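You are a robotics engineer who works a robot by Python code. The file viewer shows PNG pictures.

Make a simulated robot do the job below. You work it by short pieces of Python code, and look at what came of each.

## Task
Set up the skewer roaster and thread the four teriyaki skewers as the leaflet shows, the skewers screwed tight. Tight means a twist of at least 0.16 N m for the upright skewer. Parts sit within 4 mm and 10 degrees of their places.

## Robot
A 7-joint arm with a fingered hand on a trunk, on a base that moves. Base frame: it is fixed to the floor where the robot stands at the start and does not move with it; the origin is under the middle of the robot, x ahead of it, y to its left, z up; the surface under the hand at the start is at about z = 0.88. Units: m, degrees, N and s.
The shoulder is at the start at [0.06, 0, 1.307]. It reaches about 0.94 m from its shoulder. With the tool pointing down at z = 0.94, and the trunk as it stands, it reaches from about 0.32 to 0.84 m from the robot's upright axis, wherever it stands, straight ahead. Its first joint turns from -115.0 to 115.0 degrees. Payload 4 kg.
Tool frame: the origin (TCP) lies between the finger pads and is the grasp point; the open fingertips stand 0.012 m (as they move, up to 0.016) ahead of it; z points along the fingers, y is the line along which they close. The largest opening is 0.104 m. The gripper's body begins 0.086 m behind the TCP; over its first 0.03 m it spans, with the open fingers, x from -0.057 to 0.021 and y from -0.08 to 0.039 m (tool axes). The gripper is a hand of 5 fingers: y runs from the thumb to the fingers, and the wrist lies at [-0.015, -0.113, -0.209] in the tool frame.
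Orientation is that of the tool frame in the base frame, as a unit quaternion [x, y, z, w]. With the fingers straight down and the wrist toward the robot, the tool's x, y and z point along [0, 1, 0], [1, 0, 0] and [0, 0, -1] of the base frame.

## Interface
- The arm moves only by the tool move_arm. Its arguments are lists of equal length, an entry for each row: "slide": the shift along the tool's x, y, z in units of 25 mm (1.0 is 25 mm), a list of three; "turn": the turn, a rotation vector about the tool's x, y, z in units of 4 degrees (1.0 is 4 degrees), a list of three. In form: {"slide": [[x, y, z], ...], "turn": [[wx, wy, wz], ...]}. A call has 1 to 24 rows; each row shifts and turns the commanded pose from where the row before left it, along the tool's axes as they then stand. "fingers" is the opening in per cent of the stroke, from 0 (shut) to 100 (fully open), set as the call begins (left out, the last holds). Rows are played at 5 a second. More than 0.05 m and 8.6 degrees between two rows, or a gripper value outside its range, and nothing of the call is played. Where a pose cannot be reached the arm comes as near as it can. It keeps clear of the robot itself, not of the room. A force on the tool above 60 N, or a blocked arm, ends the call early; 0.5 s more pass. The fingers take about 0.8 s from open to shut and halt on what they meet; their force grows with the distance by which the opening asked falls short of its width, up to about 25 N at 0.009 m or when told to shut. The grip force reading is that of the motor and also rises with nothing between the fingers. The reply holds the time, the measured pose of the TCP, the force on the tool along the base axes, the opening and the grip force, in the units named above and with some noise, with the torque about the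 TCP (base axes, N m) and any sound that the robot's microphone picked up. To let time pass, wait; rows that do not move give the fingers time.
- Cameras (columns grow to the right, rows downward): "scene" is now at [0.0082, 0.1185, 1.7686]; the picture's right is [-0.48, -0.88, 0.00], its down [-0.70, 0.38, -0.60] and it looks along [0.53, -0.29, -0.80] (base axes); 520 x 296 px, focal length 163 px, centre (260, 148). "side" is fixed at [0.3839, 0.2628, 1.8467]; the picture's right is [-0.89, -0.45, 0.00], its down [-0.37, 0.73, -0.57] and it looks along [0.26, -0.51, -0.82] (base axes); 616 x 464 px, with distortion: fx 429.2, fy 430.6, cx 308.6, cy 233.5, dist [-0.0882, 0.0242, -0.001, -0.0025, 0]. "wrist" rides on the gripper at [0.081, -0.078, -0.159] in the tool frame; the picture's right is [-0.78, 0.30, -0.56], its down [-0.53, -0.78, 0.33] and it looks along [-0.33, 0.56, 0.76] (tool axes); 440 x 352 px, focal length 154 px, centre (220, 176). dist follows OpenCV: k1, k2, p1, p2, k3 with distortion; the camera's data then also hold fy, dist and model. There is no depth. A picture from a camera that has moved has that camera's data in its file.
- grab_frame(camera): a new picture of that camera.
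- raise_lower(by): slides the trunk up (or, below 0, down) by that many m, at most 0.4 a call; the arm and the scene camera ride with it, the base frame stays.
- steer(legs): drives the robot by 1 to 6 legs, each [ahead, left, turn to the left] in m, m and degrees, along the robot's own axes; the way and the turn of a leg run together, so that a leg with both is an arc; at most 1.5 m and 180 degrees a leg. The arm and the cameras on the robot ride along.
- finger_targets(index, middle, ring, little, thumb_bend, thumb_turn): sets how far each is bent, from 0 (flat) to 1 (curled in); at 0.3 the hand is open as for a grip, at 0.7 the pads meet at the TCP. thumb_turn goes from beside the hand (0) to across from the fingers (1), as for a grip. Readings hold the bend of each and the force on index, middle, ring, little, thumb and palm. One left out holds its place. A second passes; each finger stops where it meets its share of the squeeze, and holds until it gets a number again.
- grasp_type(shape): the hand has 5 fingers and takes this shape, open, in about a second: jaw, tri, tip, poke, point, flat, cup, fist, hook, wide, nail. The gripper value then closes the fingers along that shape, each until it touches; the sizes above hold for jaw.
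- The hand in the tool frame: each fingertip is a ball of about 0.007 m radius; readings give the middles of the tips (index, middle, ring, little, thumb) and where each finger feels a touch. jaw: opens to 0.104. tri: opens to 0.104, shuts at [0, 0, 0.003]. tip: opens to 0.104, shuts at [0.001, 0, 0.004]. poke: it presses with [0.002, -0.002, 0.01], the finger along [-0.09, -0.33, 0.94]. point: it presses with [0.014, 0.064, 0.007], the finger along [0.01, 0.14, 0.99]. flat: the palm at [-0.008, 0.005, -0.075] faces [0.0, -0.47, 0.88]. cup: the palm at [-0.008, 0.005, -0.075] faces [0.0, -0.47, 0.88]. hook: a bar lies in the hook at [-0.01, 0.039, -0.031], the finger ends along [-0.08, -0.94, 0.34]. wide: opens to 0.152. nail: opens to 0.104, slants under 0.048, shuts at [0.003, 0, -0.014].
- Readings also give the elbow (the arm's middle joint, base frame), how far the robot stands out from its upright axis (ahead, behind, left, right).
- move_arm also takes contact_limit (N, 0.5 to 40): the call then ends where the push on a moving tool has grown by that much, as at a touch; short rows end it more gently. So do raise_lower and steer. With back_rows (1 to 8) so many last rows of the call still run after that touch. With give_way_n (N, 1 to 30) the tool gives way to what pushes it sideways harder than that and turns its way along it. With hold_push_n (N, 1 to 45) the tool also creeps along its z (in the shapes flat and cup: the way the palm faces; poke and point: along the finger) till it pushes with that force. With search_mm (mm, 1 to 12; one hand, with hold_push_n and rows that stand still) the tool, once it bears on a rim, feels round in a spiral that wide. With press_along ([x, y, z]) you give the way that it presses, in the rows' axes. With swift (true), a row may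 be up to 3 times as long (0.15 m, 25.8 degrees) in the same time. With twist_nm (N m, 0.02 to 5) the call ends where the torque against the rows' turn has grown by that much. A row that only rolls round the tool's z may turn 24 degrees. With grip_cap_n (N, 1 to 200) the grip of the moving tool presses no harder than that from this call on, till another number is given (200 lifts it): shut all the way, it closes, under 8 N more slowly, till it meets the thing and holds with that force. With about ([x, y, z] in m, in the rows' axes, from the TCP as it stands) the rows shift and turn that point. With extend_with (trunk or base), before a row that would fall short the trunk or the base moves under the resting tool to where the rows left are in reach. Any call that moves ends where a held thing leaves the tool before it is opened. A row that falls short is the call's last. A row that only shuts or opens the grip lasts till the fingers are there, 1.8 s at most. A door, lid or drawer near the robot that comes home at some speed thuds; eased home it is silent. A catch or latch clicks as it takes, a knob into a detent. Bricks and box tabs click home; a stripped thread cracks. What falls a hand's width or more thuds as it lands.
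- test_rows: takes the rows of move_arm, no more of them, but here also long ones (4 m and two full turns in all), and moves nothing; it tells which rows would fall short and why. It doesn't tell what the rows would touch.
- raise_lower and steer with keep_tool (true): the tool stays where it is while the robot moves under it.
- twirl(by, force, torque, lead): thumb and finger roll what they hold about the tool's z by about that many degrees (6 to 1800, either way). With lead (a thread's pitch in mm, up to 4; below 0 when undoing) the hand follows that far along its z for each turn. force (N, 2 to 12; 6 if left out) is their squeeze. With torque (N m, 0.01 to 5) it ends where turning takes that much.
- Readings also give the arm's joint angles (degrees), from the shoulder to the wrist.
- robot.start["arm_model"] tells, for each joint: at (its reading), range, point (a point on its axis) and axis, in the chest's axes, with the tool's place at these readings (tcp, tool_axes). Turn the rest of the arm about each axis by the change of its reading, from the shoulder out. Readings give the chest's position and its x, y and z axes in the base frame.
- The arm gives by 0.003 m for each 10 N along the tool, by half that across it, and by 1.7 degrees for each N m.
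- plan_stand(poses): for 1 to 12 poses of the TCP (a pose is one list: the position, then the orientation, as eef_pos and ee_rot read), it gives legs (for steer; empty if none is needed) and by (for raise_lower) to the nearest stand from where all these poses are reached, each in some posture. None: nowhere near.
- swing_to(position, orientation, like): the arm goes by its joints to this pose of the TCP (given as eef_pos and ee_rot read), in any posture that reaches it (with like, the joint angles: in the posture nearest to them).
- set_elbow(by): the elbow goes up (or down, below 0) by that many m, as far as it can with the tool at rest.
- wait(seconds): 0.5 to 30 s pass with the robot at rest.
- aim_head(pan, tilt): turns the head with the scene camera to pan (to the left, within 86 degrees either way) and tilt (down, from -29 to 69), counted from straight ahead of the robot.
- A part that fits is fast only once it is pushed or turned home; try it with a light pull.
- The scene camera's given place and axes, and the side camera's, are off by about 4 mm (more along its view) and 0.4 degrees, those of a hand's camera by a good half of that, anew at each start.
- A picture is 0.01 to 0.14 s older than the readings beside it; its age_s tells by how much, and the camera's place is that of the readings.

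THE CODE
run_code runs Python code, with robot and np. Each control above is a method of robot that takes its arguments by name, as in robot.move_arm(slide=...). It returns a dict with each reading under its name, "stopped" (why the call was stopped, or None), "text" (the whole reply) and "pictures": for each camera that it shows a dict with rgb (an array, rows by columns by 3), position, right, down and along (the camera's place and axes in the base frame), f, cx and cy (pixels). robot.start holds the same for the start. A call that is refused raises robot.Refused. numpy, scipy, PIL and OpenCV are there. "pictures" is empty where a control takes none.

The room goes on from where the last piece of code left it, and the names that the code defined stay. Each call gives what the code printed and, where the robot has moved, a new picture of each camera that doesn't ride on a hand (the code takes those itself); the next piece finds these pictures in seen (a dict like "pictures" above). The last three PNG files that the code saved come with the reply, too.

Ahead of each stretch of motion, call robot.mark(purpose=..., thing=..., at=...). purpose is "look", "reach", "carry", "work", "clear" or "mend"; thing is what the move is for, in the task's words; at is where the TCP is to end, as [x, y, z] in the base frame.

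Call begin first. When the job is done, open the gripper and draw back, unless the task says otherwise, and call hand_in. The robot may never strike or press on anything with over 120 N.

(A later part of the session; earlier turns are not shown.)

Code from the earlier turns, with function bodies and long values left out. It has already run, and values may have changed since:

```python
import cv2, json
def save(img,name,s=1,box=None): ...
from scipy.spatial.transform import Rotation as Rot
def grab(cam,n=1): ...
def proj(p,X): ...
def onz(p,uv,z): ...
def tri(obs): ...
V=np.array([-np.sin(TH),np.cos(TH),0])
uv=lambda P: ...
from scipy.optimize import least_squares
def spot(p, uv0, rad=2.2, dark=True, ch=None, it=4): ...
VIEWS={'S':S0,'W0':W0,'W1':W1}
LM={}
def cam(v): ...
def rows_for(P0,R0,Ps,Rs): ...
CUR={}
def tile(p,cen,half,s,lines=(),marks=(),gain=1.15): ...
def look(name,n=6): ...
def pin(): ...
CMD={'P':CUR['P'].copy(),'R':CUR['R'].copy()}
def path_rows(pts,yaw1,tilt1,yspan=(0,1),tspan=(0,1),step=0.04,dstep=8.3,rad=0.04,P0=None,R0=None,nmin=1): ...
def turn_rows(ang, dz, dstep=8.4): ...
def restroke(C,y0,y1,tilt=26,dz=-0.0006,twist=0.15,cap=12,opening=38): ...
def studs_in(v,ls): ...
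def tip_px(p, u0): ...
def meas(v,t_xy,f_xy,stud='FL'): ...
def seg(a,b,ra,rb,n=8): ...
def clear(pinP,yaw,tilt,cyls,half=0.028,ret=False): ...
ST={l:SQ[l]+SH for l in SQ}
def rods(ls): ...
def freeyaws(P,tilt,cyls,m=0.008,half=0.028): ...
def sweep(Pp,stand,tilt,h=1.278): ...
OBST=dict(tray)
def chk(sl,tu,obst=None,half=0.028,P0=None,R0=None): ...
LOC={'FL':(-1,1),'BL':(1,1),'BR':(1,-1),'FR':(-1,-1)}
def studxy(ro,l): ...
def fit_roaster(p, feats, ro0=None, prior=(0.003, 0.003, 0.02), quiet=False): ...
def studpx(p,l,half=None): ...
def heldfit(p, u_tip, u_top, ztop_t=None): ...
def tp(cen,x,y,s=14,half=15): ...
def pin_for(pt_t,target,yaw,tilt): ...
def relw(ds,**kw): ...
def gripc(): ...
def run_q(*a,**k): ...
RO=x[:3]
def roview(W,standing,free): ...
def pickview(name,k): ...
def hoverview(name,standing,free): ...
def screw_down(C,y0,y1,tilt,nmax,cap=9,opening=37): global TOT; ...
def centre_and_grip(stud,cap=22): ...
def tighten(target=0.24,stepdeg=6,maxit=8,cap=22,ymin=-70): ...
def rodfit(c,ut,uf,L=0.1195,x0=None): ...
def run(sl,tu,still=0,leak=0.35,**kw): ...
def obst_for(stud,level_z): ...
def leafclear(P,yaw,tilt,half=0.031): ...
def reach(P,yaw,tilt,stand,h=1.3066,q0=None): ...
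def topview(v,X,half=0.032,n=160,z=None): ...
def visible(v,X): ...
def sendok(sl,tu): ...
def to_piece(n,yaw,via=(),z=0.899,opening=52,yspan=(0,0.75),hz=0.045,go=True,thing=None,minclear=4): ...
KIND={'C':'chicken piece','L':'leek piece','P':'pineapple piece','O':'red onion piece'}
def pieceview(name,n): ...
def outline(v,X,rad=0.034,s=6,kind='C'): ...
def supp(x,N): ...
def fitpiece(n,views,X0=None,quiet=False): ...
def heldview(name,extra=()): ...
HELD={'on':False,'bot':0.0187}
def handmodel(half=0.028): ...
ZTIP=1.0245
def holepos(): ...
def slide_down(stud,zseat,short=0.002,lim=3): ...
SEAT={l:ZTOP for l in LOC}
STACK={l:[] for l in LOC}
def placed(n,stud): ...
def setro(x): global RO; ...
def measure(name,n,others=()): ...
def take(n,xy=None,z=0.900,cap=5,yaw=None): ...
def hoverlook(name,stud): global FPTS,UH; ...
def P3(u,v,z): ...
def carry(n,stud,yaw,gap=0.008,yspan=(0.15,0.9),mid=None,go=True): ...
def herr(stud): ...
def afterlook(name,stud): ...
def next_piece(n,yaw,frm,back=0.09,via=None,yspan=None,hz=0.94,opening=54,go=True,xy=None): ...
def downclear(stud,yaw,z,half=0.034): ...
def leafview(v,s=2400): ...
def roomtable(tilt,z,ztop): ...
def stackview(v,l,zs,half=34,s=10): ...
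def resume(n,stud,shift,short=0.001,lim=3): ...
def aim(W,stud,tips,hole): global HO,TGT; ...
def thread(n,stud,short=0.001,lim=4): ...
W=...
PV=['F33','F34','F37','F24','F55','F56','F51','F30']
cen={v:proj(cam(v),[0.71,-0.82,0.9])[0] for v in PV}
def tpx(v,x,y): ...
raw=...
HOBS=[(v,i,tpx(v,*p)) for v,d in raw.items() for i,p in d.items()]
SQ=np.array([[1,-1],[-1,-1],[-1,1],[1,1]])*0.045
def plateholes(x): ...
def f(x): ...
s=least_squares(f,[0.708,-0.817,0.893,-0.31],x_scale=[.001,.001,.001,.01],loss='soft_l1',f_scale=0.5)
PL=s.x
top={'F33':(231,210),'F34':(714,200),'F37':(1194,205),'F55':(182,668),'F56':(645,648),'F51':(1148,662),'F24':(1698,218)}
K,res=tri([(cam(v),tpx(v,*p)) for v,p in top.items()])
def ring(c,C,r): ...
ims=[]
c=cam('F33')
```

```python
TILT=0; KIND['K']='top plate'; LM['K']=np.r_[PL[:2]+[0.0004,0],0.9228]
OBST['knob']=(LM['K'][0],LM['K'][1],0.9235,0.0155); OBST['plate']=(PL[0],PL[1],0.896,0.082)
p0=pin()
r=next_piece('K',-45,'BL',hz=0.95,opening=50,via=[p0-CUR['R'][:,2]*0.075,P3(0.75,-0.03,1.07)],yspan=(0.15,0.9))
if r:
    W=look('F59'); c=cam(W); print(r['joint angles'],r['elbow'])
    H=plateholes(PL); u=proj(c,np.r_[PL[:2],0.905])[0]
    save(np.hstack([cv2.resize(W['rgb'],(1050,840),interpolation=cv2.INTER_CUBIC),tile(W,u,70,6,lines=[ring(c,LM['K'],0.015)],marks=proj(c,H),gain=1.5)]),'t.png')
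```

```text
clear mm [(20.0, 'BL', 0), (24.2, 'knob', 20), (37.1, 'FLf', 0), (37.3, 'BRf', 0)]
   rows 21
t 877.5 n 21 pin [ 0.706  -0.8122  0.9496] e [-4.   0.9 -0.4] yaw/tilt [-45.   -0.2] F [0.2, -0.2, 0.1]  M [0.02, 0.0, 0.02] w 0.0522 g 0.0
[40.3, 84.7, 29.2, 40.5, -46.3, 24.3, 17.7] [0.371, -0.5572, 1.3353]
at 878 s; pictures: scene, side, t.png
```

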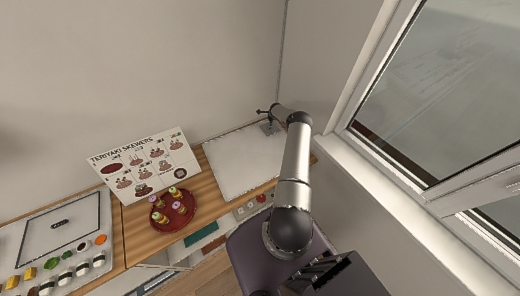

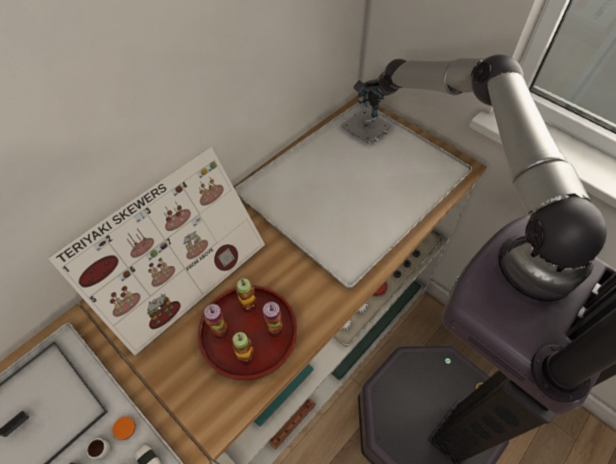

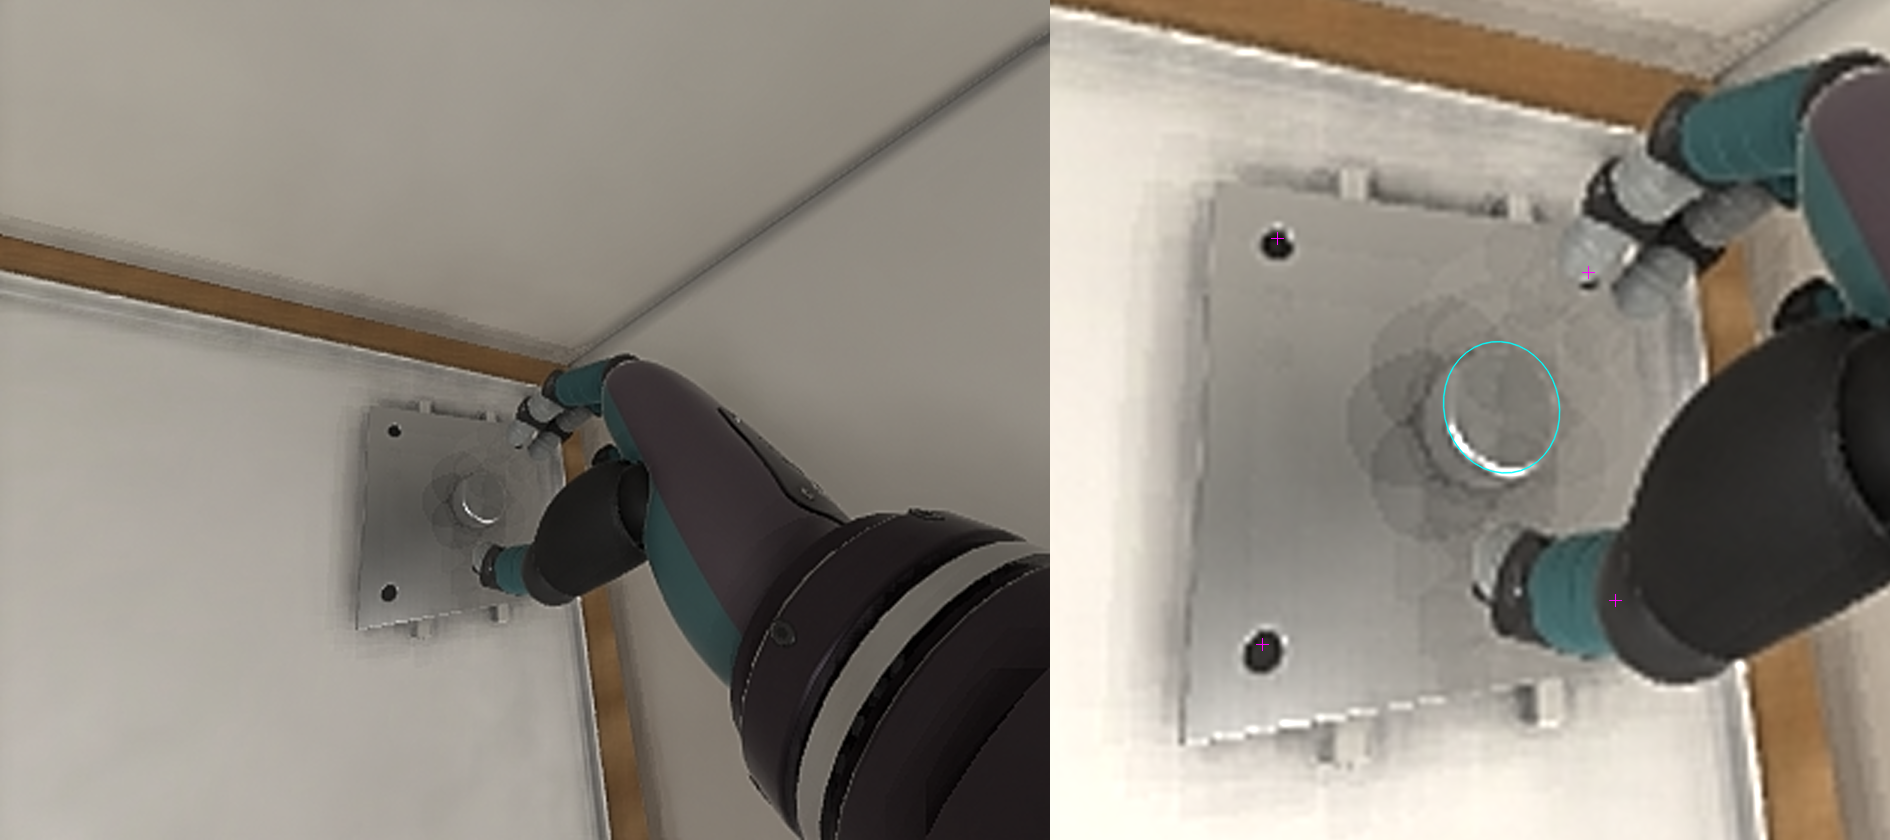

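```python
def seeplate(W,x0,ids=(2,3),z=None):
    c=cam(W); H=plateholes(x0); pts=[]
    for i in ids:
        u=proj(c,H[i])[0]; rad=np.linalg.norm(proj(c,H[i]+[0.004,0,0])[0]-u)*1.35
        uu=spot(W,u,rad=max(3.2,rad)); pts.append(uu)
    X=onz(c,pts,x0[2] if z is None else z); d=X[1]-X[0]; d0=H[ids[1]]-H[ids[0]]
    yaw=x0[3]+np.arctan2(d0[0]*d[1]-d0[1]*d[0],d0[:2]@d[:2]); x=np.array([0,0,x0[2],yaw]); x[:2]=X.mean(0)[:2]-plateholes(x)[list(ids)].mean(0)[:2]
    print('plate',x.round(4),np.degrees(yaw).round(2),'spacing',np.linalg.norm(d).round(4),np.round(pts,1).tolist()); return x,pts
x,pts=seeplate(W,PL)
KC=0.75*x[:2]+0.25*PL[:2]
X=np.r_[KC,0.9160]+0.0015*CUR['R'][:,1]; d=X-pin()
robot.mark(purpose='reach',thing='top plate',at=(CUR['P']+d).tolist())
r=relw([d*[0.5,0.5,0.3],d*[0.5,0.5,0.3],d*[0,0,0.25],d*[0,0,0.15]],leak=0); e=X-pin(); h=np.cross(CUR['R'][:,1],[0,0,-1.]); print('off h,y,z',(e@h*1000).round(1),(e@CUR['R'][:,1]*1000).round(1),(e[2]*1000).round(1))
if abs(e@h)>0.0018 or abs(e@CUR['R'][:,1])>0.003 or abs(e[2])>0.002:
    r=relw([e],leak=0); e=X-pin(); print('off h,y,z',(e@h*1000).round(1),(e@CUR['R'][:,1]*1000).round(1),(e[2]*1000).round(1))
if abs(e@h)<0.0025 and abs(e[2])<0.003 and not r['stopped']:
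    r=run([[0,0,0]],[[0,0,0]],fingers=0,grip_cap_n=15,leak=0)
W=look('F60'); c=cam(W); x1,pts=seeplate(W,x); H=plateholes(x1); u=proj(c,np.r_[PL[:2],0.905])[0]
save(tile(W,u,75,6,marks=proj(c,H),gain=1.5),'t.png')
```

```text
plate [ 0.7068 -0.8115  0.8952 -0.3147] -18.03 spacing 0.0897 [[163.0, 248.6], [165.3, 180.8]]
t 879.0 n 4 pin [ 0.7089 -0.8124  0.9212] e [-3.4  1.1  4.8] yaw/tilt [-45.   -0.2] F [0.3, 0.4, -0.4]  M [-0.03, 0.0, 0.03] w 0.0522 g 0.2
off h,y,z -0.6 -0.3 -5.2
t 879.9 n 1 pin [ 0.7081 -0.8127  0.9155] e [-3.5  1.1  4.3] yaw/tilt [-45.   -0.2] F [0.4, -0.2, -0.4]  M [-0.01, 0.03, -0.04] w 0.0522 g 0.2
off h,y,z 0.2 0.0 0.5
t 881.8 n 1 pin [ 0.7083 -0.8129  0.9156] e [-3.3  0.9  4.4] yaw/tilt [-45.   -0.2] F [-0.8, -0.2, 0.6] [0.07, 0.0, 0.14] M [-0.06, 0.01, 0.02] w 0.0226 g 10.4
    ff [4.4, 4.8, 0.0, 0.0, 9.8, 0.0] touch [[0.0072, 0.0141, 0.0037], [-0.0059, 0.0133, 0.0043], [-0.0005, -0.0139, 0.0023]] tips [0.0088, 0.0188, 0.005] [-0.0004, -0.0183, 0.003]
plate [ 0.7085 -0.8123  0.8952 -0.3157] -18.09 spacing 0.0902 [[172.0, 250.1], [173.2, 172.8]]
at 882 s; pictures: scene, side, t.png
```

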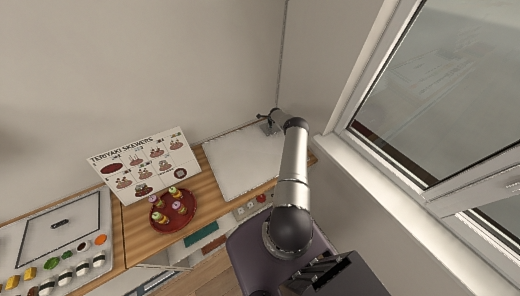

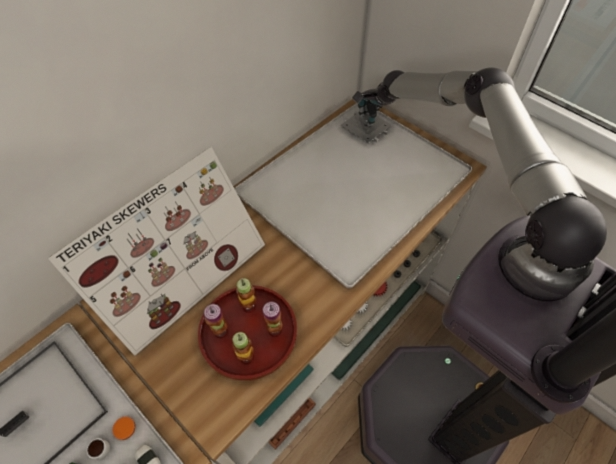

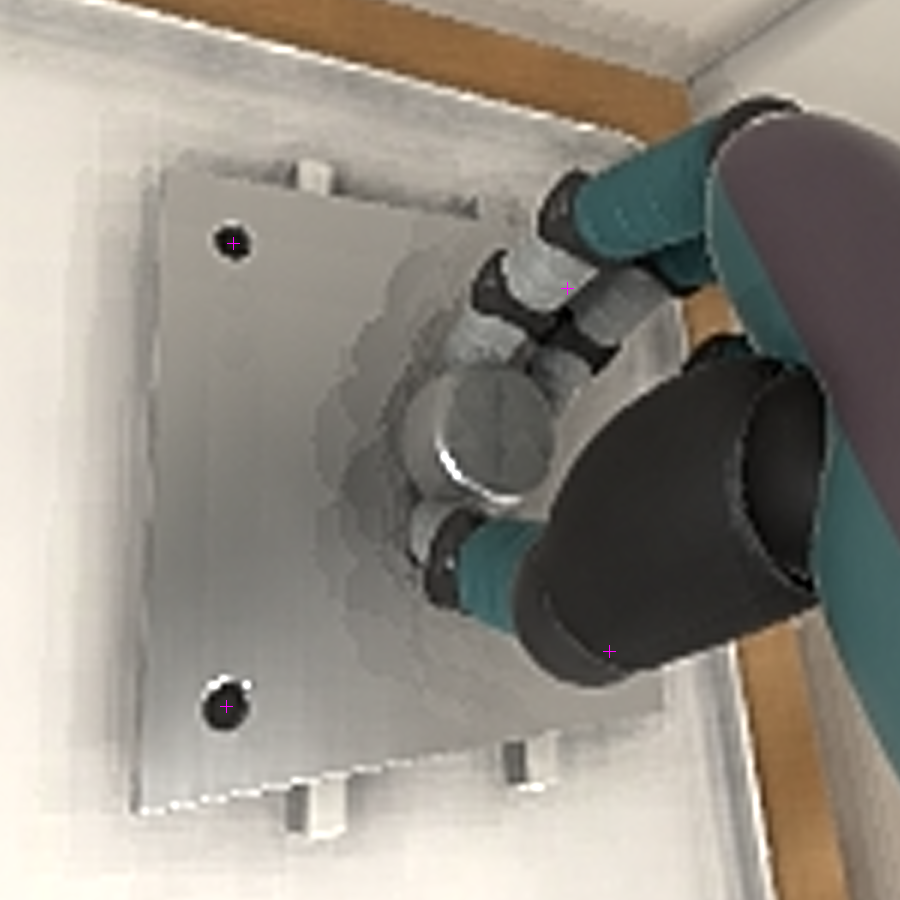

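```python
def plate_in_tool(x):
    Rz=Rot.from_euler('z',x[3]).as_matrix(); return CUR['R'].T@(np.r_[x[:3]]-CUR['P']), CUR['R'].T@Rz
PT,PR=plate_in_tool(x1); print(PT.round(4))
CMD['P']=CMD['P']+0.6*(CUR['P']-CMD['P'])
robot.mark(purpose='carry',thing='top plate onto the four skewers',at=[RO[0],RO[1],1.065])
r=relw([[0,0,0.004],[0,0,0.009],[0,0,0.012],[0,0,0.01]],leak=0)
def platenow():
    C=CUR['P']+CUR['R']@PT; Rw=CUR['R']@PR; return np.r_[C,np.arctan2(Rw[1,0],Rw[0,0])]
W=look('F61'); c=cam(W); xp=platenow(); print('expected',xp.round(4)); x2,pts=seeplate(W,xp); H=plateholes(xp); u=proj(c,xp[:3]+[0,0,0.01])[0]
save(tile(W,u,75,6,marks=proj(c,H),gain=1.5),'t.png')
```

```text
[ 0.0008 -0.0002  0.0237]
t 883.2 n 4 pin [ 0.7076 -0.8129  0.9477] e [-2.   0.3 -1.1] yaw/tilt [-45.   -0.3] F [0.1, -0.3, -5.1]  M [-0.02, 0.01, 0.01] w 0.0211 g 14.6
    ff [6.7, 8.2, 0.1, 0.0, 13.2, 0.0] touch [[0.0073, 0.0141, 0.0041], [-0.0068, 0.0128, 0.0043], [-0.0002, -0.0143, 0.003]] tips [0.0083, 0.0184, 0.0041] [-0.0004, -0.0183, 0.003]
expected [ 0.7077 -0.8123  0.9273 -0.3157]
plate [ 0.7078 -0.8133  0.9273 -0.2705] -15.5 spacing 0.092 [[174.8, 252.5], [172.3, 173.5]]
at 883 s; pictures: scene, side, t.png
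```

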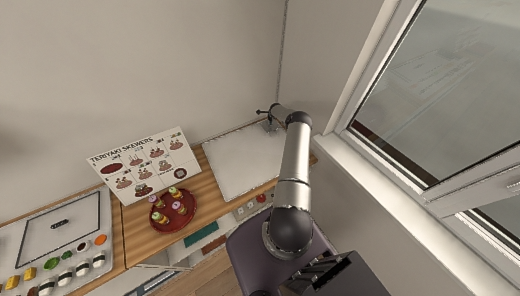

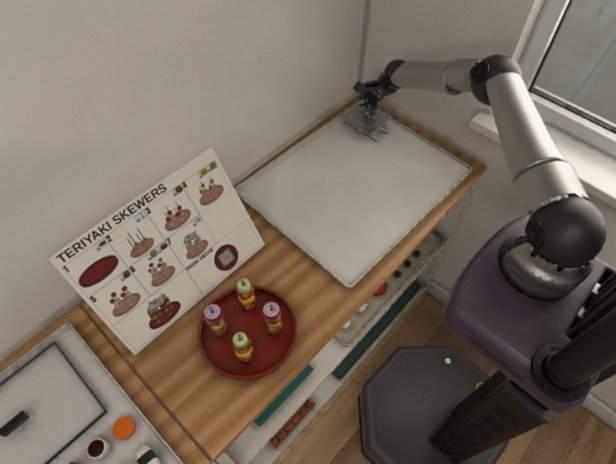

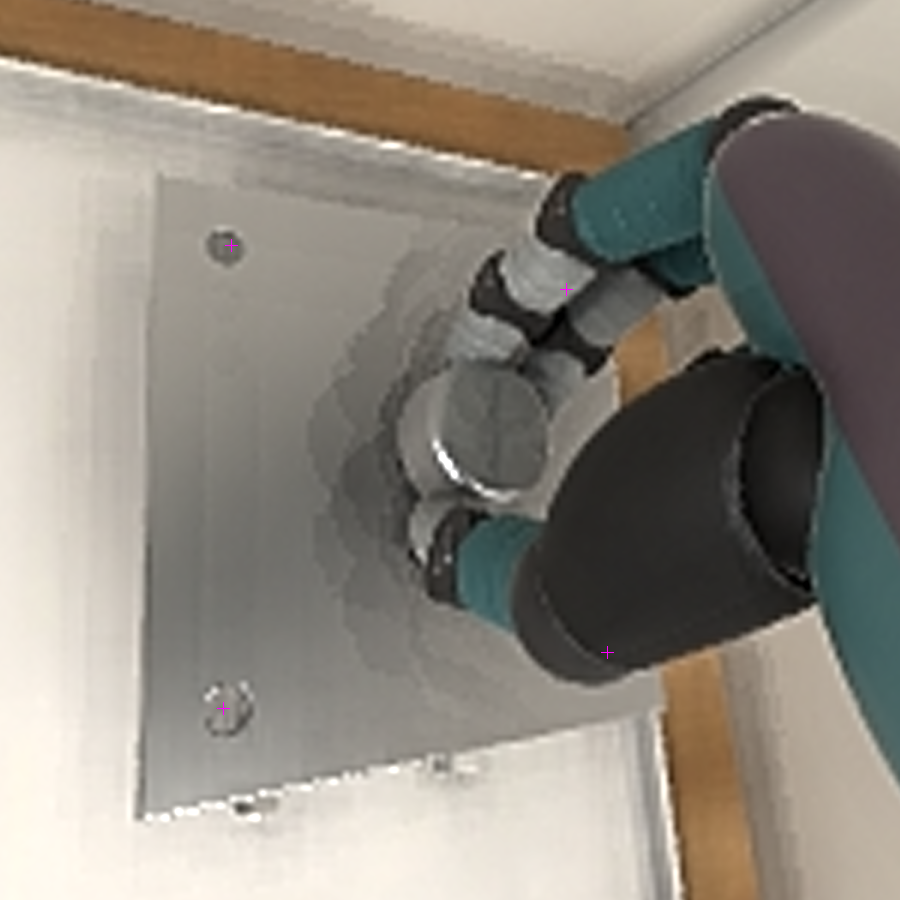

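```python
_hm2=handmodel
def handmodel(half=0.028):
    Cc,rr=_hm2(half)
    if HELD.get('plate'):
        g=np.linspace(-0.056,0.056,9); E=[PT+PR@np.array([a,b,-0.002]) for a in g for b in g]
        Cc=np.vstack([Cc,E]); rr=np.r_[rr,[0.003]*len(E)]
    return Cc,rr
HELD['plate']=True; OBST.pop('knob'); OBST.pop('plate')
yawp=-45+np.degrees(RO[2]-x1[3])-0.4; X=np.r_[RO[:2],1.062]; p0=pin()
sl,tu,Pe,Re=path_rows([p0+[-0.015,0.03,0.05],P3(0.73,-0.03,1.082),np.r_[RO[:2]-0.03*V[:2],1.078],X],yawp,0,rad=0.09,step=0.043)
c_=chk(sl,tu,half=0.022); print(len(sl),yawp)
if len(sl)<=24 and sendok(sl,tu) and c_[0][0]>7:
    r=run(sl,tu,leak=0,grip_cap_n=19); print(r['joint angles'],r['elbow'])
    W=look('F62'); c=cam(W); xp=platenow(); print('expected',xp.round(4),np.degrees(xp[3])); H=plateholes(xp); u=proj(c,xp[:3]+[0,0,0.01])[0]
    tips=proj(c,[np.r_[ST[l][:2],ZTIP] for l in LOC])
    save(np.hstack([cv2.resize(W['rgb'],(1125,900),interpolation=cv2.INTER_CUBIC),tile(W,u,75,6,marks=list(proj(c,H))+list(tips),gain=1.3)]),'t.png')
```

```text
clear mm [(10.6, 'FR', 20), (10.7, 'FL', 20), (10.8, 'BR', 20), (10.9, 'BL', 20)]
21 -43.689405764922505
t 888.9 n 21 pin [ 0.6892 -0.0265  1.0624] e [ 1.2 -0.2  0.4] yaw/tilt [-44.   -0.3] F [0.0, -0.1, -4.2]  M [0.01, 0.02, 0.02] w 0.0202 g 19.3
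    ff [8.6, 7.5, 0.1, 0.0, 15.4, 0.1] touch [[0.0073, 0.0143, 0.0037], [-0.0073, 0.0118, 0.0042], [0.0014, -0.0133, 0.0037]] tips [0.0093, 0.0181, 0.0045] [0.001, -0.0177, 0.0035]
[-73.9, 53.8, -29.0, 86.9, -20.9, 40.0, 98.5] [0.3448, -0.0269, 1.5126]
expected [ 0.6892 -0.0259  1.042  -0.2978] -17.063353122150556
at 889 s; pictures: scene, side
```

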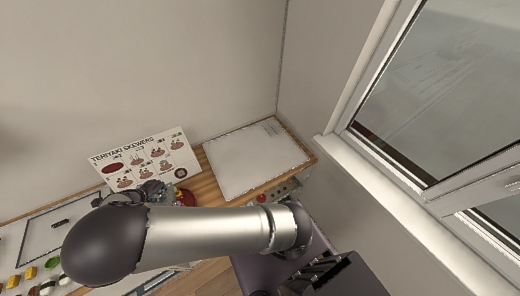

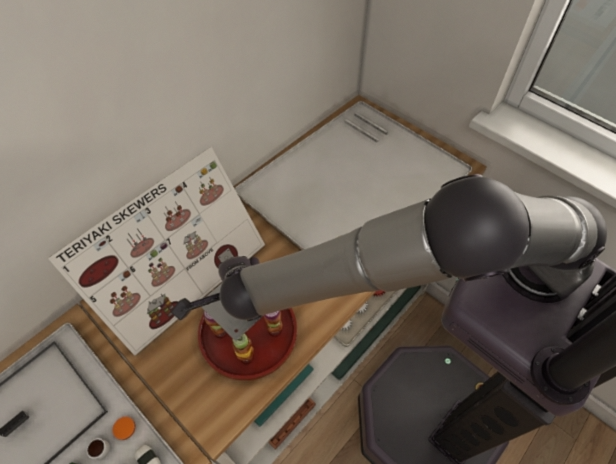

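```python
save(cv2.resize(W['rgb'],(1100,880),interpolation=cv2.INTER_CUBIC),'w.png')
save(tile(W,u,75,7,marks=list(proj(c,H))+list(tips),gain=1.3),'t.png')
UHs=proj(c,H)
save(np.hstack([tile(W,UHs[i],15,20,marks=[UHs[i]],gain=1.4) for i in (2,3)]),'u.png')
```

```text
at 889 s; pictures: w.png, t.png, u.png
```

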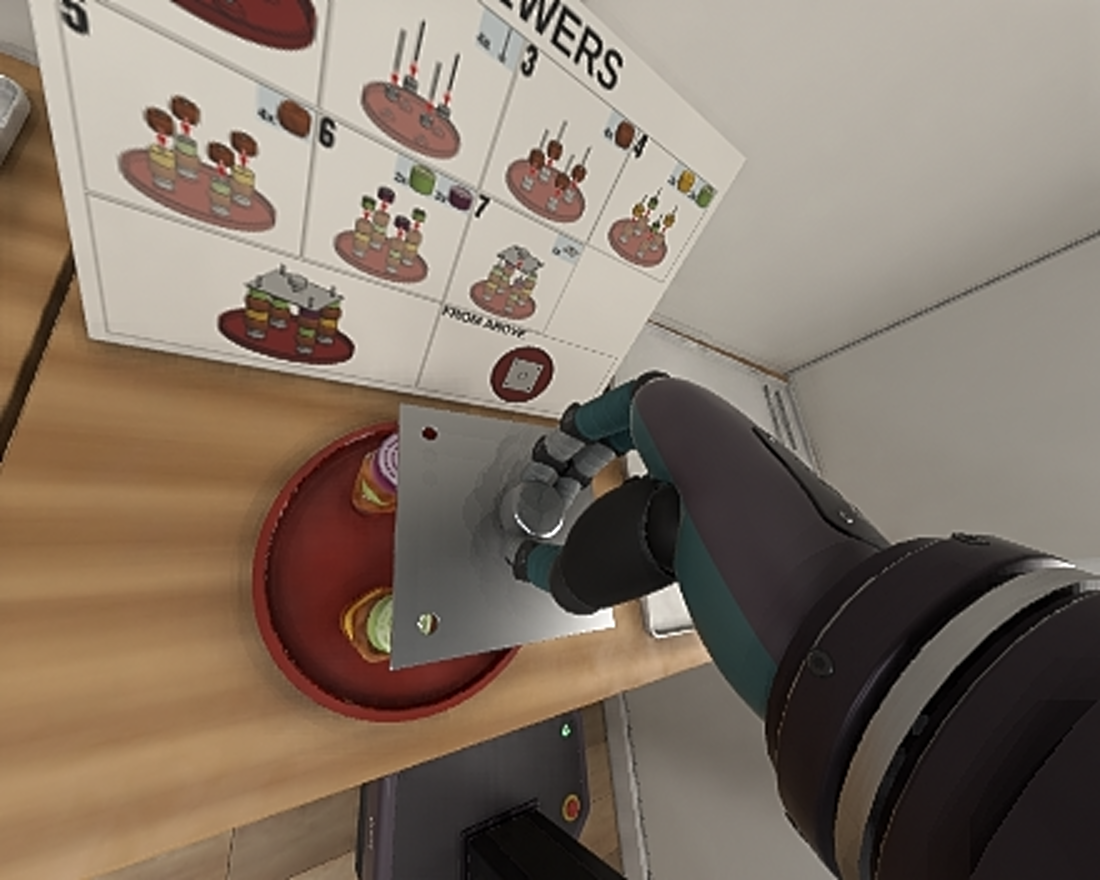

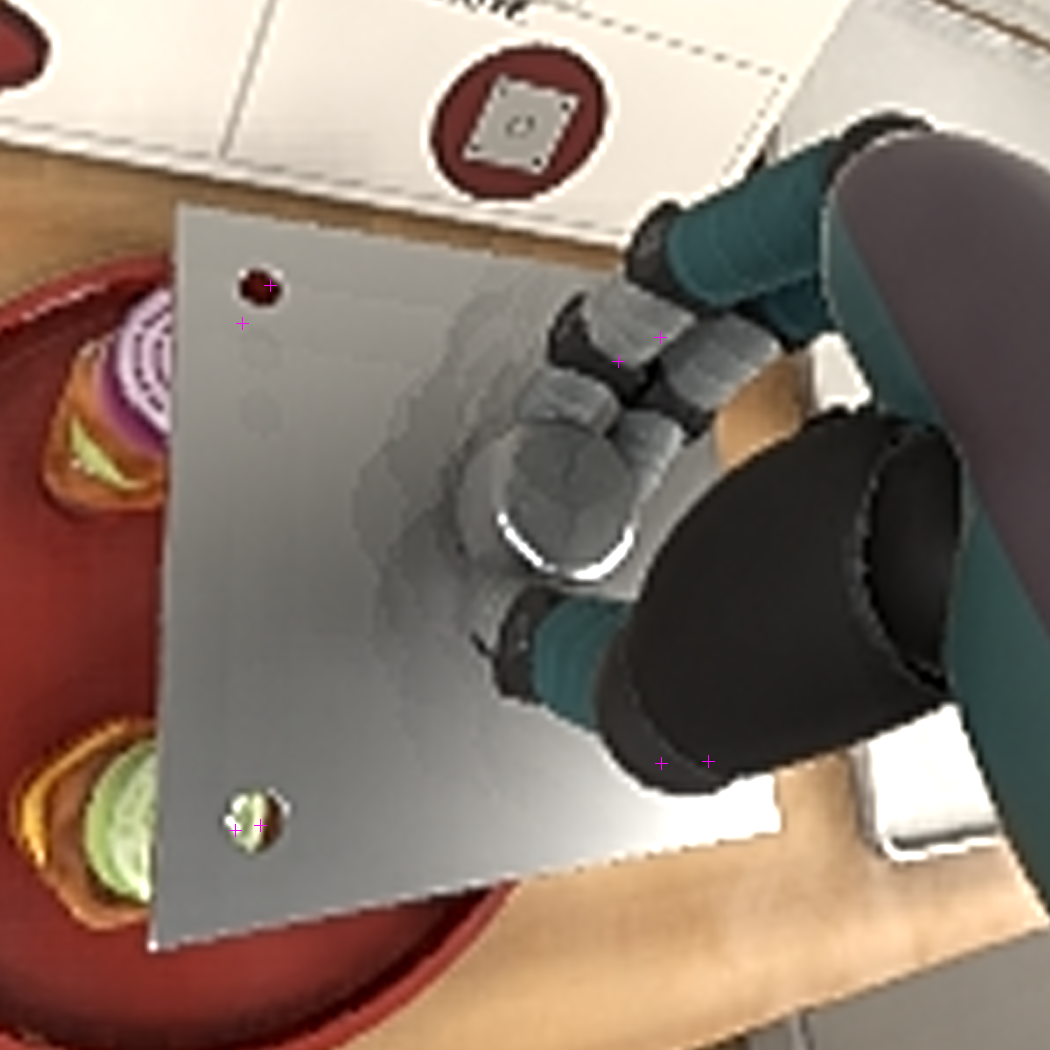

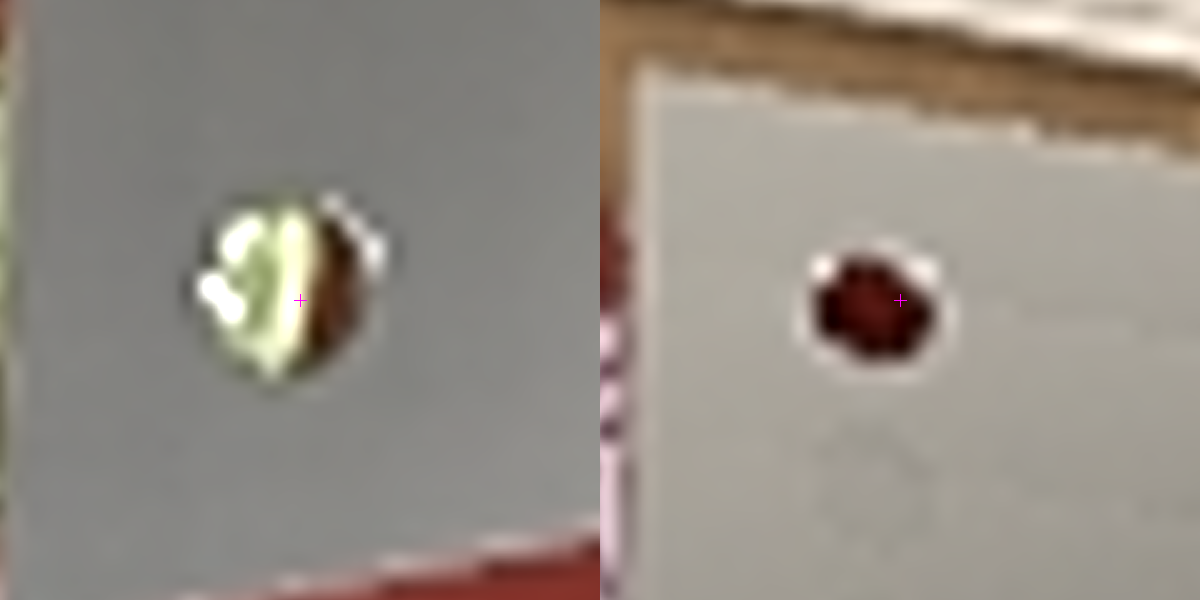

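```python
u62=u.copy(); u60=proj(cam('F60'),np.r_[PL[:2],0.905])[0]
def toplate(x,X): c_,s_=np.cos(x[3]),np.sin(x[3]); d=X[:2]-x[:2]; return np.array([c_*d[0]+s_*d[1],-s_*d[0]+c_*d[1]])
for p in ((161,170),(136,812)): print('corner in plate frame',toplate(x1,onz(cam('F60'),[u60+(np.array(p)-450)/6],0.8965)[0]).round(4))
print('knob top in plate frame',toplate(x1,onz(cam('F60'),[u60+(np.array((496,432))-450)/6],0.9228)[0]).round(4))
Sx=0.0575
FE=[((-0.045,0.045,0),UHs[2]+(np.array((286,290))-300)/20,0.25),((0.045,0.045,0),UHs[3]+(np.array((273,308))-300)/20,0.25),
    ((Sx,Sx,0.0013),u62+(np.array((177,203))-525)/7,0.5),((-Sx,Sx,0.0013),u62+(np.array((152,948))-525)/7,0.5),((-Sx,-Sx,0.0013),u62+(np.array((780,830))-525)/7,0.5),
    ((0,0,0.0276),u62+(np.array((572,500))-525)/7,0.5)]
def fit6(W,FE,xp):
    c=cam(W)
    def f(y):
        R=Rot.from_rotvec([y[4],y[5],0]).as_matrix()@Rot.from_euler('z',y[3]).as_matrix()
        return np.r_[np.concatenate([(proj(c,y[:3]+R@np.array(p))[0]-q)/s for p,q,s in FE]),(y[2]-xp[2])/0.0008,y[4:]/0.02]
    s=least_squares(f,np.r_[xp,0,0],x_scale=[.001]*3+[.01]*3); print('plate',s.x[:3].round(4),'yaw',np.degrees(s.x[3]).round(2),'tilt',np.degrees(s.x[4:]).round(2),'res',s.fun.round(1)); return s.x
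y6=fit6(W,FE,xp); y2=fit6(W,FE[:2],xp)
print('roaster',RO,np.degrees(RO[2]))
Rw=Rot.from_rotvec([y6[4],y6[5],0]).as_matrix()@Rot.from_euler('z',y6[3]).as_matrix()
for l,i in (('BR',0),('FR',1),('FL',2),('BL',3)):
    Hh=y6[:3]+Rw@np.r_[SQ[i],0]; print(l,((ST[l][:2]-Hh[:2])*1000).round(1),round(Hh[2],4))
# roaster rim as seen now, against the map
a=np.radians(np.arange(60,230,4)); c=cam(W)
rim=proj(c,np.c_[RO[0]+0.115*np.cos(a),RO[1]+0.115*np.sin(a),np.full(len(a),0.893)])
save(tile(W,(140,228),65,8,lines=[rim,ring(c,np.r_[ST['FL'][:2],1.0025],0.0148),ring(c,np.r_[ST['BL'][:2],1.0025],0.0172)],gain=1.3),'t.png')
```

```text
corner in plate frame [0.0588 0.0606]
corner in plate frame [-0.059   0.0601]
knob top in plate frame [ 0.0002 -0.    ]
plate [ 0.6898 -0.024   1.0436] yaw -17.35 tilt [-0.12  2.73] res [-2.1  2.8 -1.1 -1.3  4.1  2.   3.3 -3.2 -1.2 -1.5 -0.9 -0.3  1.9 -0.1  2.4]
plate [ 0.6901 -0.0254  1.0414] yaw -16.7 tilt [-0.83  1.1 ] res [ 0.1  0.6  0.1 -0.8 -0.9 -0.7  1. ]
roaster [ 0.688  -0.0263 -0.2858] -16.375133784838926
BR [-0.8 -1.8] 1.0423
FR [-1.3 -3.3] 1.0463
FL [-2.7 -2.8] 1.0448
BL [-2.2 -1.4] 1.0408
at 889 s; pictures: t.png
```

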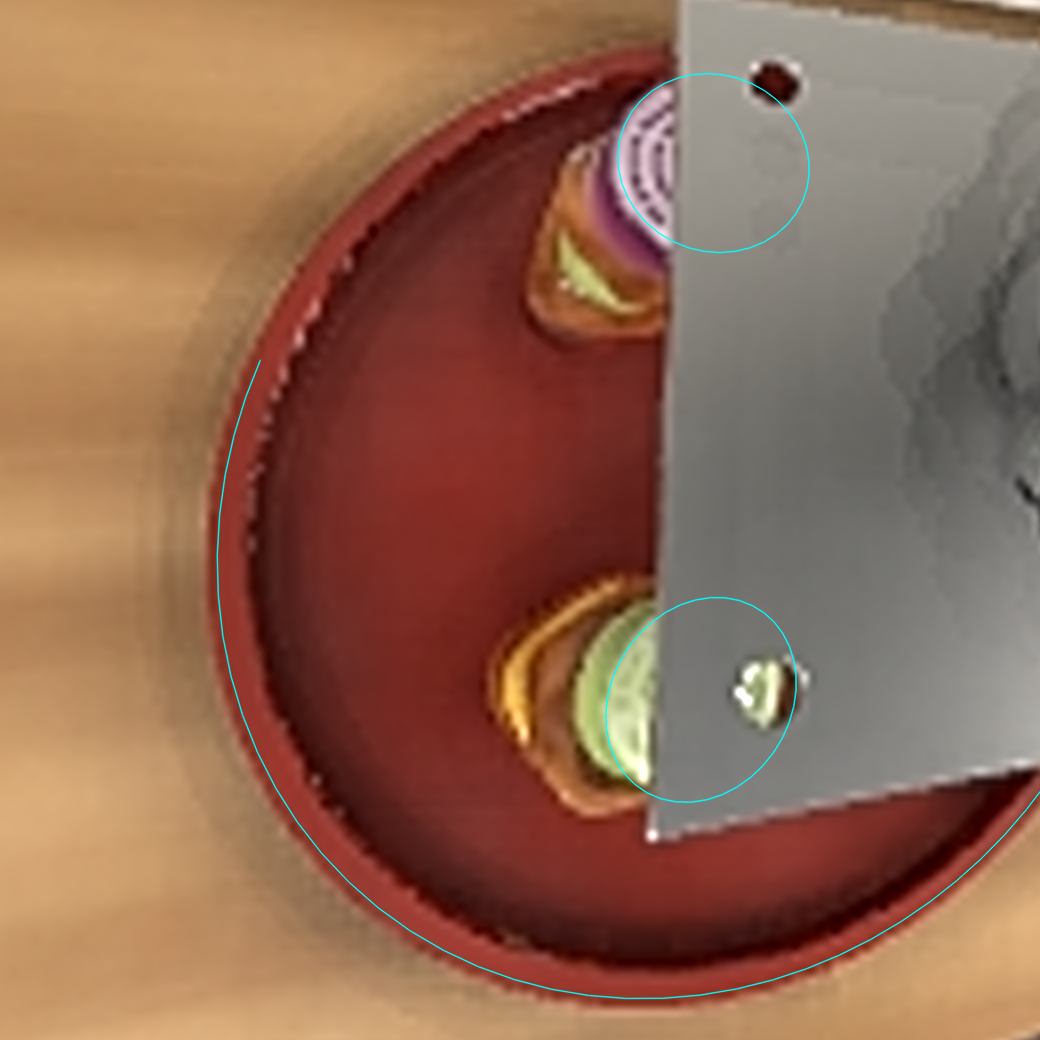

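```python
FE[2]=((0.0588,0.0606,0.0013),FE[2][1],0.5); FE[3]=((-0.059,0.0601,0.0013),FE[3][1],0.5); FE[4]=((-0.0595,-0.059,0.0013),FE[4][1],1.0)
y6=fit6(W,FE,xp)
def holeerr(y):
    Rw=Rot.from_rotvec([y[4],y[5],0]).as_matrix()@Rot.from_euler('z',y[3]).as_matrix()
    for l,i in (('BR',0),('FR',1),('FL',2),('BL',3)):
        Hh=y[:3]+Rw@np.r_[SQ[i],0]; print(l,((ST[l][:2]-Hh[:2])*1000).round(1),round(Hh[2],4))
    return Rw
Rw=holeerr(y6)
```

```text
plate [ 0.69   -0.0253  1.0417] yaw -16.86 tilt [-0.51  1.58] res [ 0.5  0.8  0.4 -0.7 -0.1 -0.2 -0.3 -0.3 -0.3 -0.4 -0.9  0.3 -0.4 -0.4  1.4]
BR [-1.5 -0.8] 1.0414
FR [-1.8 -1.5] 1.0435
FL [-2.5 -1.3] 1.042
BL [-2.2 -0.5] 1.0399
at 889 s; pictures: none, as the robot has not moved
```

```python
PT=CUR['R'].T@(y6[:3]-CUR['P']); PR=CUR['R'].T@Rw
def plate_move(dz,gain=1.0,n=1,**kw):
    xp=platenow(); e=np.r_[RO[:2]-xp[:2],0]*gain; da=(RO[2]-xp[3])*gain
    if abs(da)<np.radians(0.25): da=0
    P0,R0=CMD['P'],CMD['R']; R1=Rot.from_euler('z',da).as_matrix()@R0
    Ps=[P0+e+[0,0,dz*(i+1)/n] for i in range(n)]; sl,tu=rows_for(P0,R0,Ps,[R1]*n)
    r=run(sl,tu,leak=0,**kw); xp=platenow(); print('   plate off mm',((RO[:2]-xp[:2])*1000).round(1),'deg',np.degrees(RO[2]-xp[3]).round(2),'mid z',xp[2].round(4)); return r
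def platelook(name):
    global UHs,W,u62,xp
    W=look(name); c=cam(W); xp=platenow(); Rw=CUR['R']@PR; Hh=[xp[:3]+Rw@np.r_[SQ[i],0] for i in range(4)]; UHs=proj(c,Hh)
    tips={2:proj(c,np.r_[ST['FL'][:2],ZTIP])[0],3:proj(c,np.r_[ST['BL'][:2],ZTIP])[0]}
    save(np.hstack([tile(W,UHs[i],15,20,marks=[UHs[i],tips[i]],gain=1.4) for i in (2,3)]),'u.png')
    u62=proj(c,xp[:3]+[0,0,0.01])[0]; save(tile(W,u62,75,7,marks=UHs,gain=1.3),'t.png')
robot.mark(purpose='carry',thing='top plate onto the four skewers',at=[RO[0],RO[1],1.029])
r=plate_move(-0.008,contact_limit=3); platelook('F63')
```

```text
t 889.8 n 1 pin [ 0.6866 -0.028   1.0552] e [ 0.6 -0.7  1.2] yaw/tilt [-43.5  -0.4] F [0.3, -0.4, -4.7]  M [-0.01, 0.01, 0.0] w 0.02 g 19.2
    ff [9.1, 8.0, 0.0, 0.0, 16.0, 0.0] touch [[0.0068, 0.0144, 0.004], [-0.007, 0.0115, 0.0043], [0.0001, -0.013, 0.0032]] tips [0.0093, 0.0181, 0.0045] [-0.0007, -0.0178, 0.0031]
   plate off mm [0.7 0.5] deg 0.03 mid z 1.0345
at 890 s; pictures: scene, side, u.png, t.png
```

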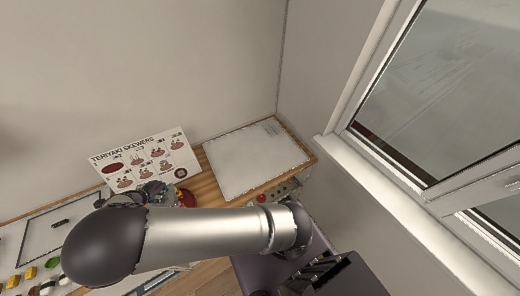

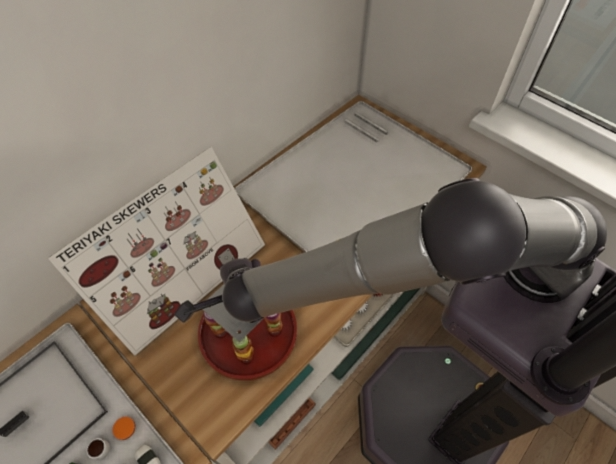

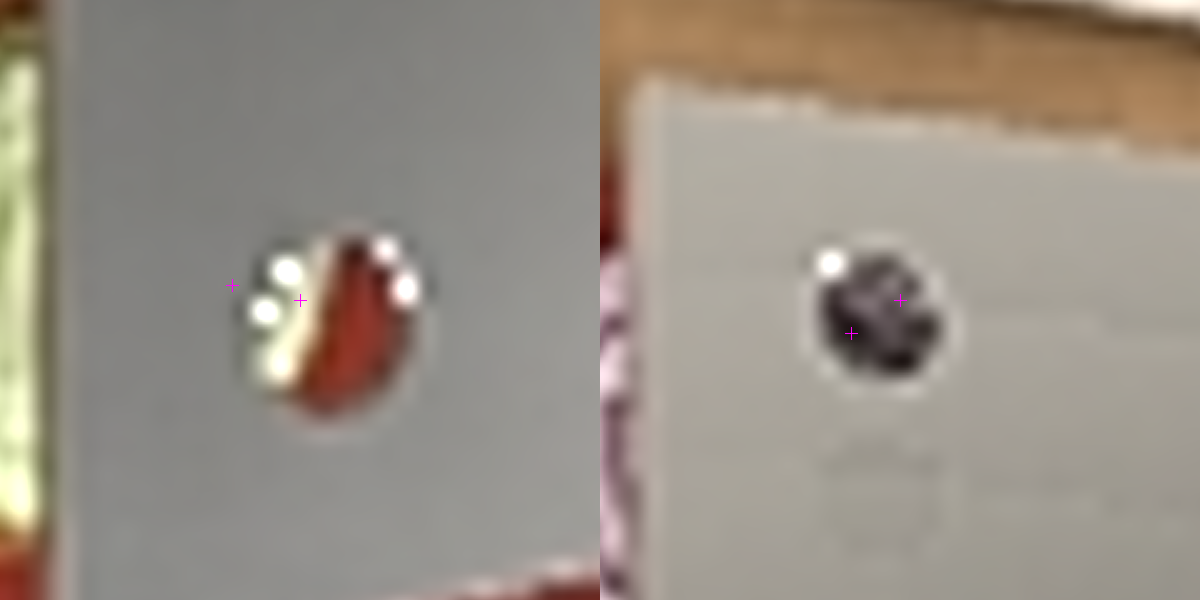

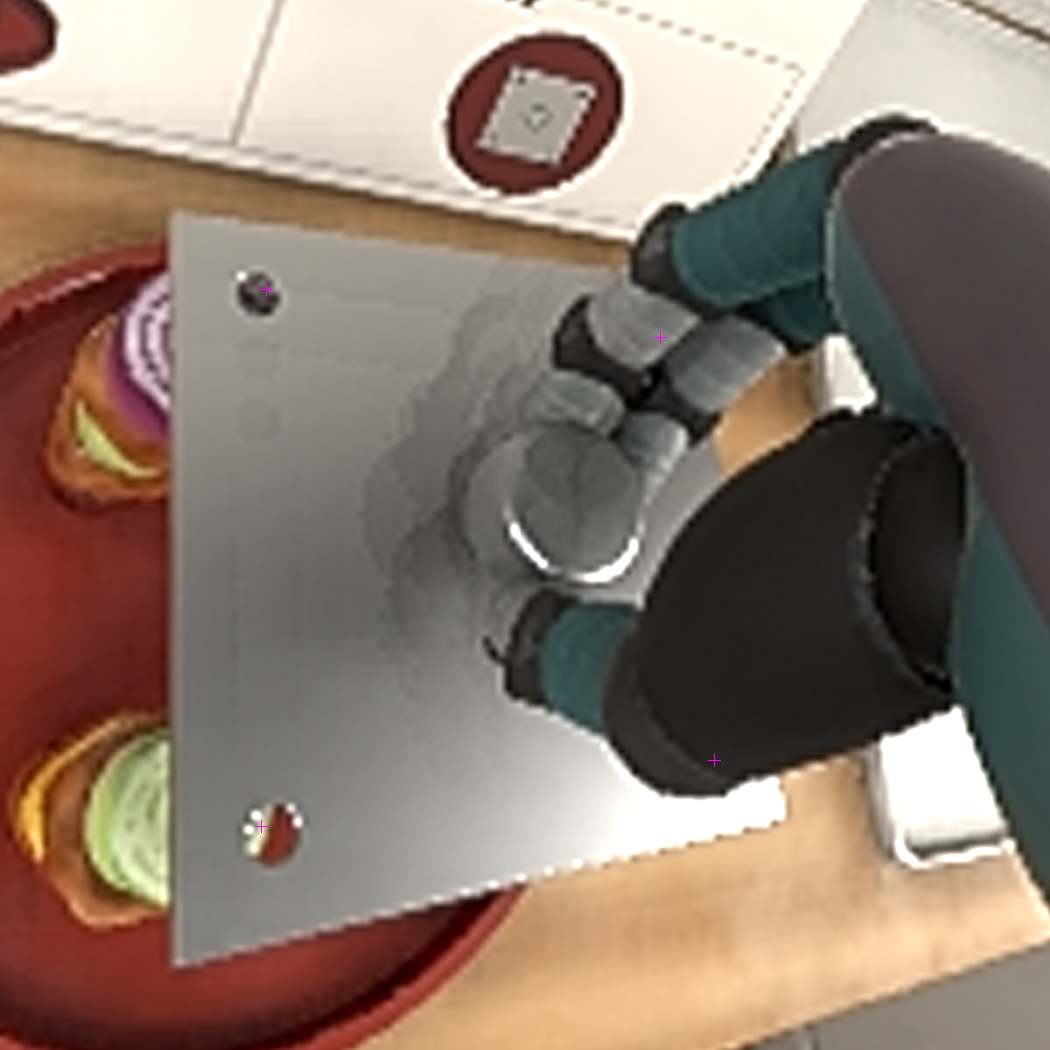

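```python
def refit(h2,h3,c1,c2,c3,kn):
    global PT,PR
    FE=[((-0.045,0.045,0),UHs[2]+(np.array(h2)-300)/20,0.25),((0.045,0.045,0),UHs[3]+(np.array(h3)-300)/20,0.25),
    ((0.0588,0.0606,0.0013),u62+(np.array(c1)-525)/7,0.5),((-0.059,0.0601,0.0013),u62+(np.array(c2)-525)/7,0.5),((-0.0595,-0.059,0.0013),u62+(np.array(c3)-525)/7,1.0),((0,0,0.0276),u62+(np.array(kn)-525)/7,0.5)]
    y=fit6(W,FE,xp); Rw=holeerr(y); PT=CUR['R'].T@(y[:3]-CUR['P']); PR=CUR['R'].T@Rw; return y
y=refit((332,325),(282,316),(171,209),(175,968),(787,818),(580,502))
W2=grab('wrist',6); print(np.abs(W2['f32']-W['f32']).mean())
save(np.hstack([tile(W,UHs[2],15,20,marks=[UHs[2]],gain=1.4),tile(W2,UHs[2],15,20,marks=[UHs[2]],gain=1.4)]),'u.png')
```

```text
plate [ 0.6873 -0.0268  1.0347] yaw -14.28 tilt [0.25 0.91] res [ 0.7  0.7 -0.  -0.6  0.1  0.3 -0.5 -1.  -0.3 -0.3 -0.9  0.7  0.3  0.2  0.8]
BR [-1.4 -0.6] 1.034
FR [-0.5  2.6] 1.0355
FL [2.7 1.7] 1.0355
BL [ 1.8 -1.5] 1.034
0.8749849
at 890 s; pictures: u.png
```

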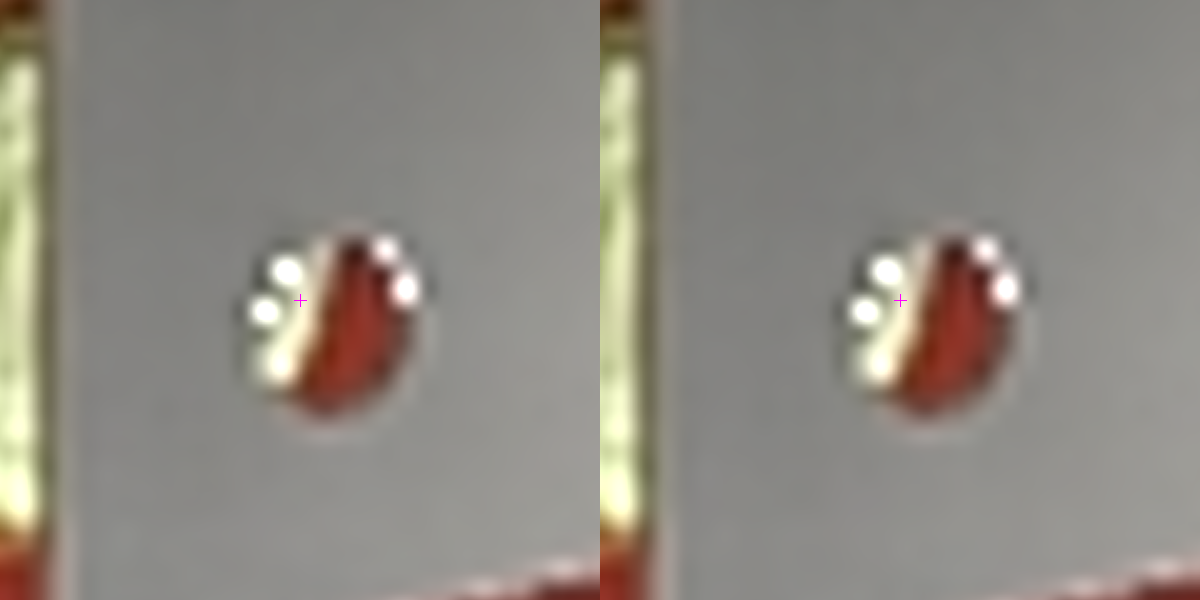

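```python
r=plate_move(-0.005,contact_limit=3); platelook('F64')
```

```text
t 890.5 n 1 pin [ 0.6871 -0.0267  1.0498] e [0.5 0.1 0.8] yaw/tilt [-45.1  -0.4] F [0.2, 0.7, -4.2]  M [-0.01, 0.02, -0.02] w 0.0198 g 18.9
    ff [9.2, 8.0, 0.0, 0.0, 15.9, 0.1] touch [[0.007, 0.0143, 0.0038], [-0.0069, 0.012, 0.0035], [0.0, -0.0131, 0.0026]] tips [0.0093, 0.0181, 0.0045] [-0.001, -0.0183, 0.0034]
   plate off mm [ 0.1 -0.7] deg -0.5 mid z 1.0293
at 891 s; pictures: scene, side, u.png, t.png
```

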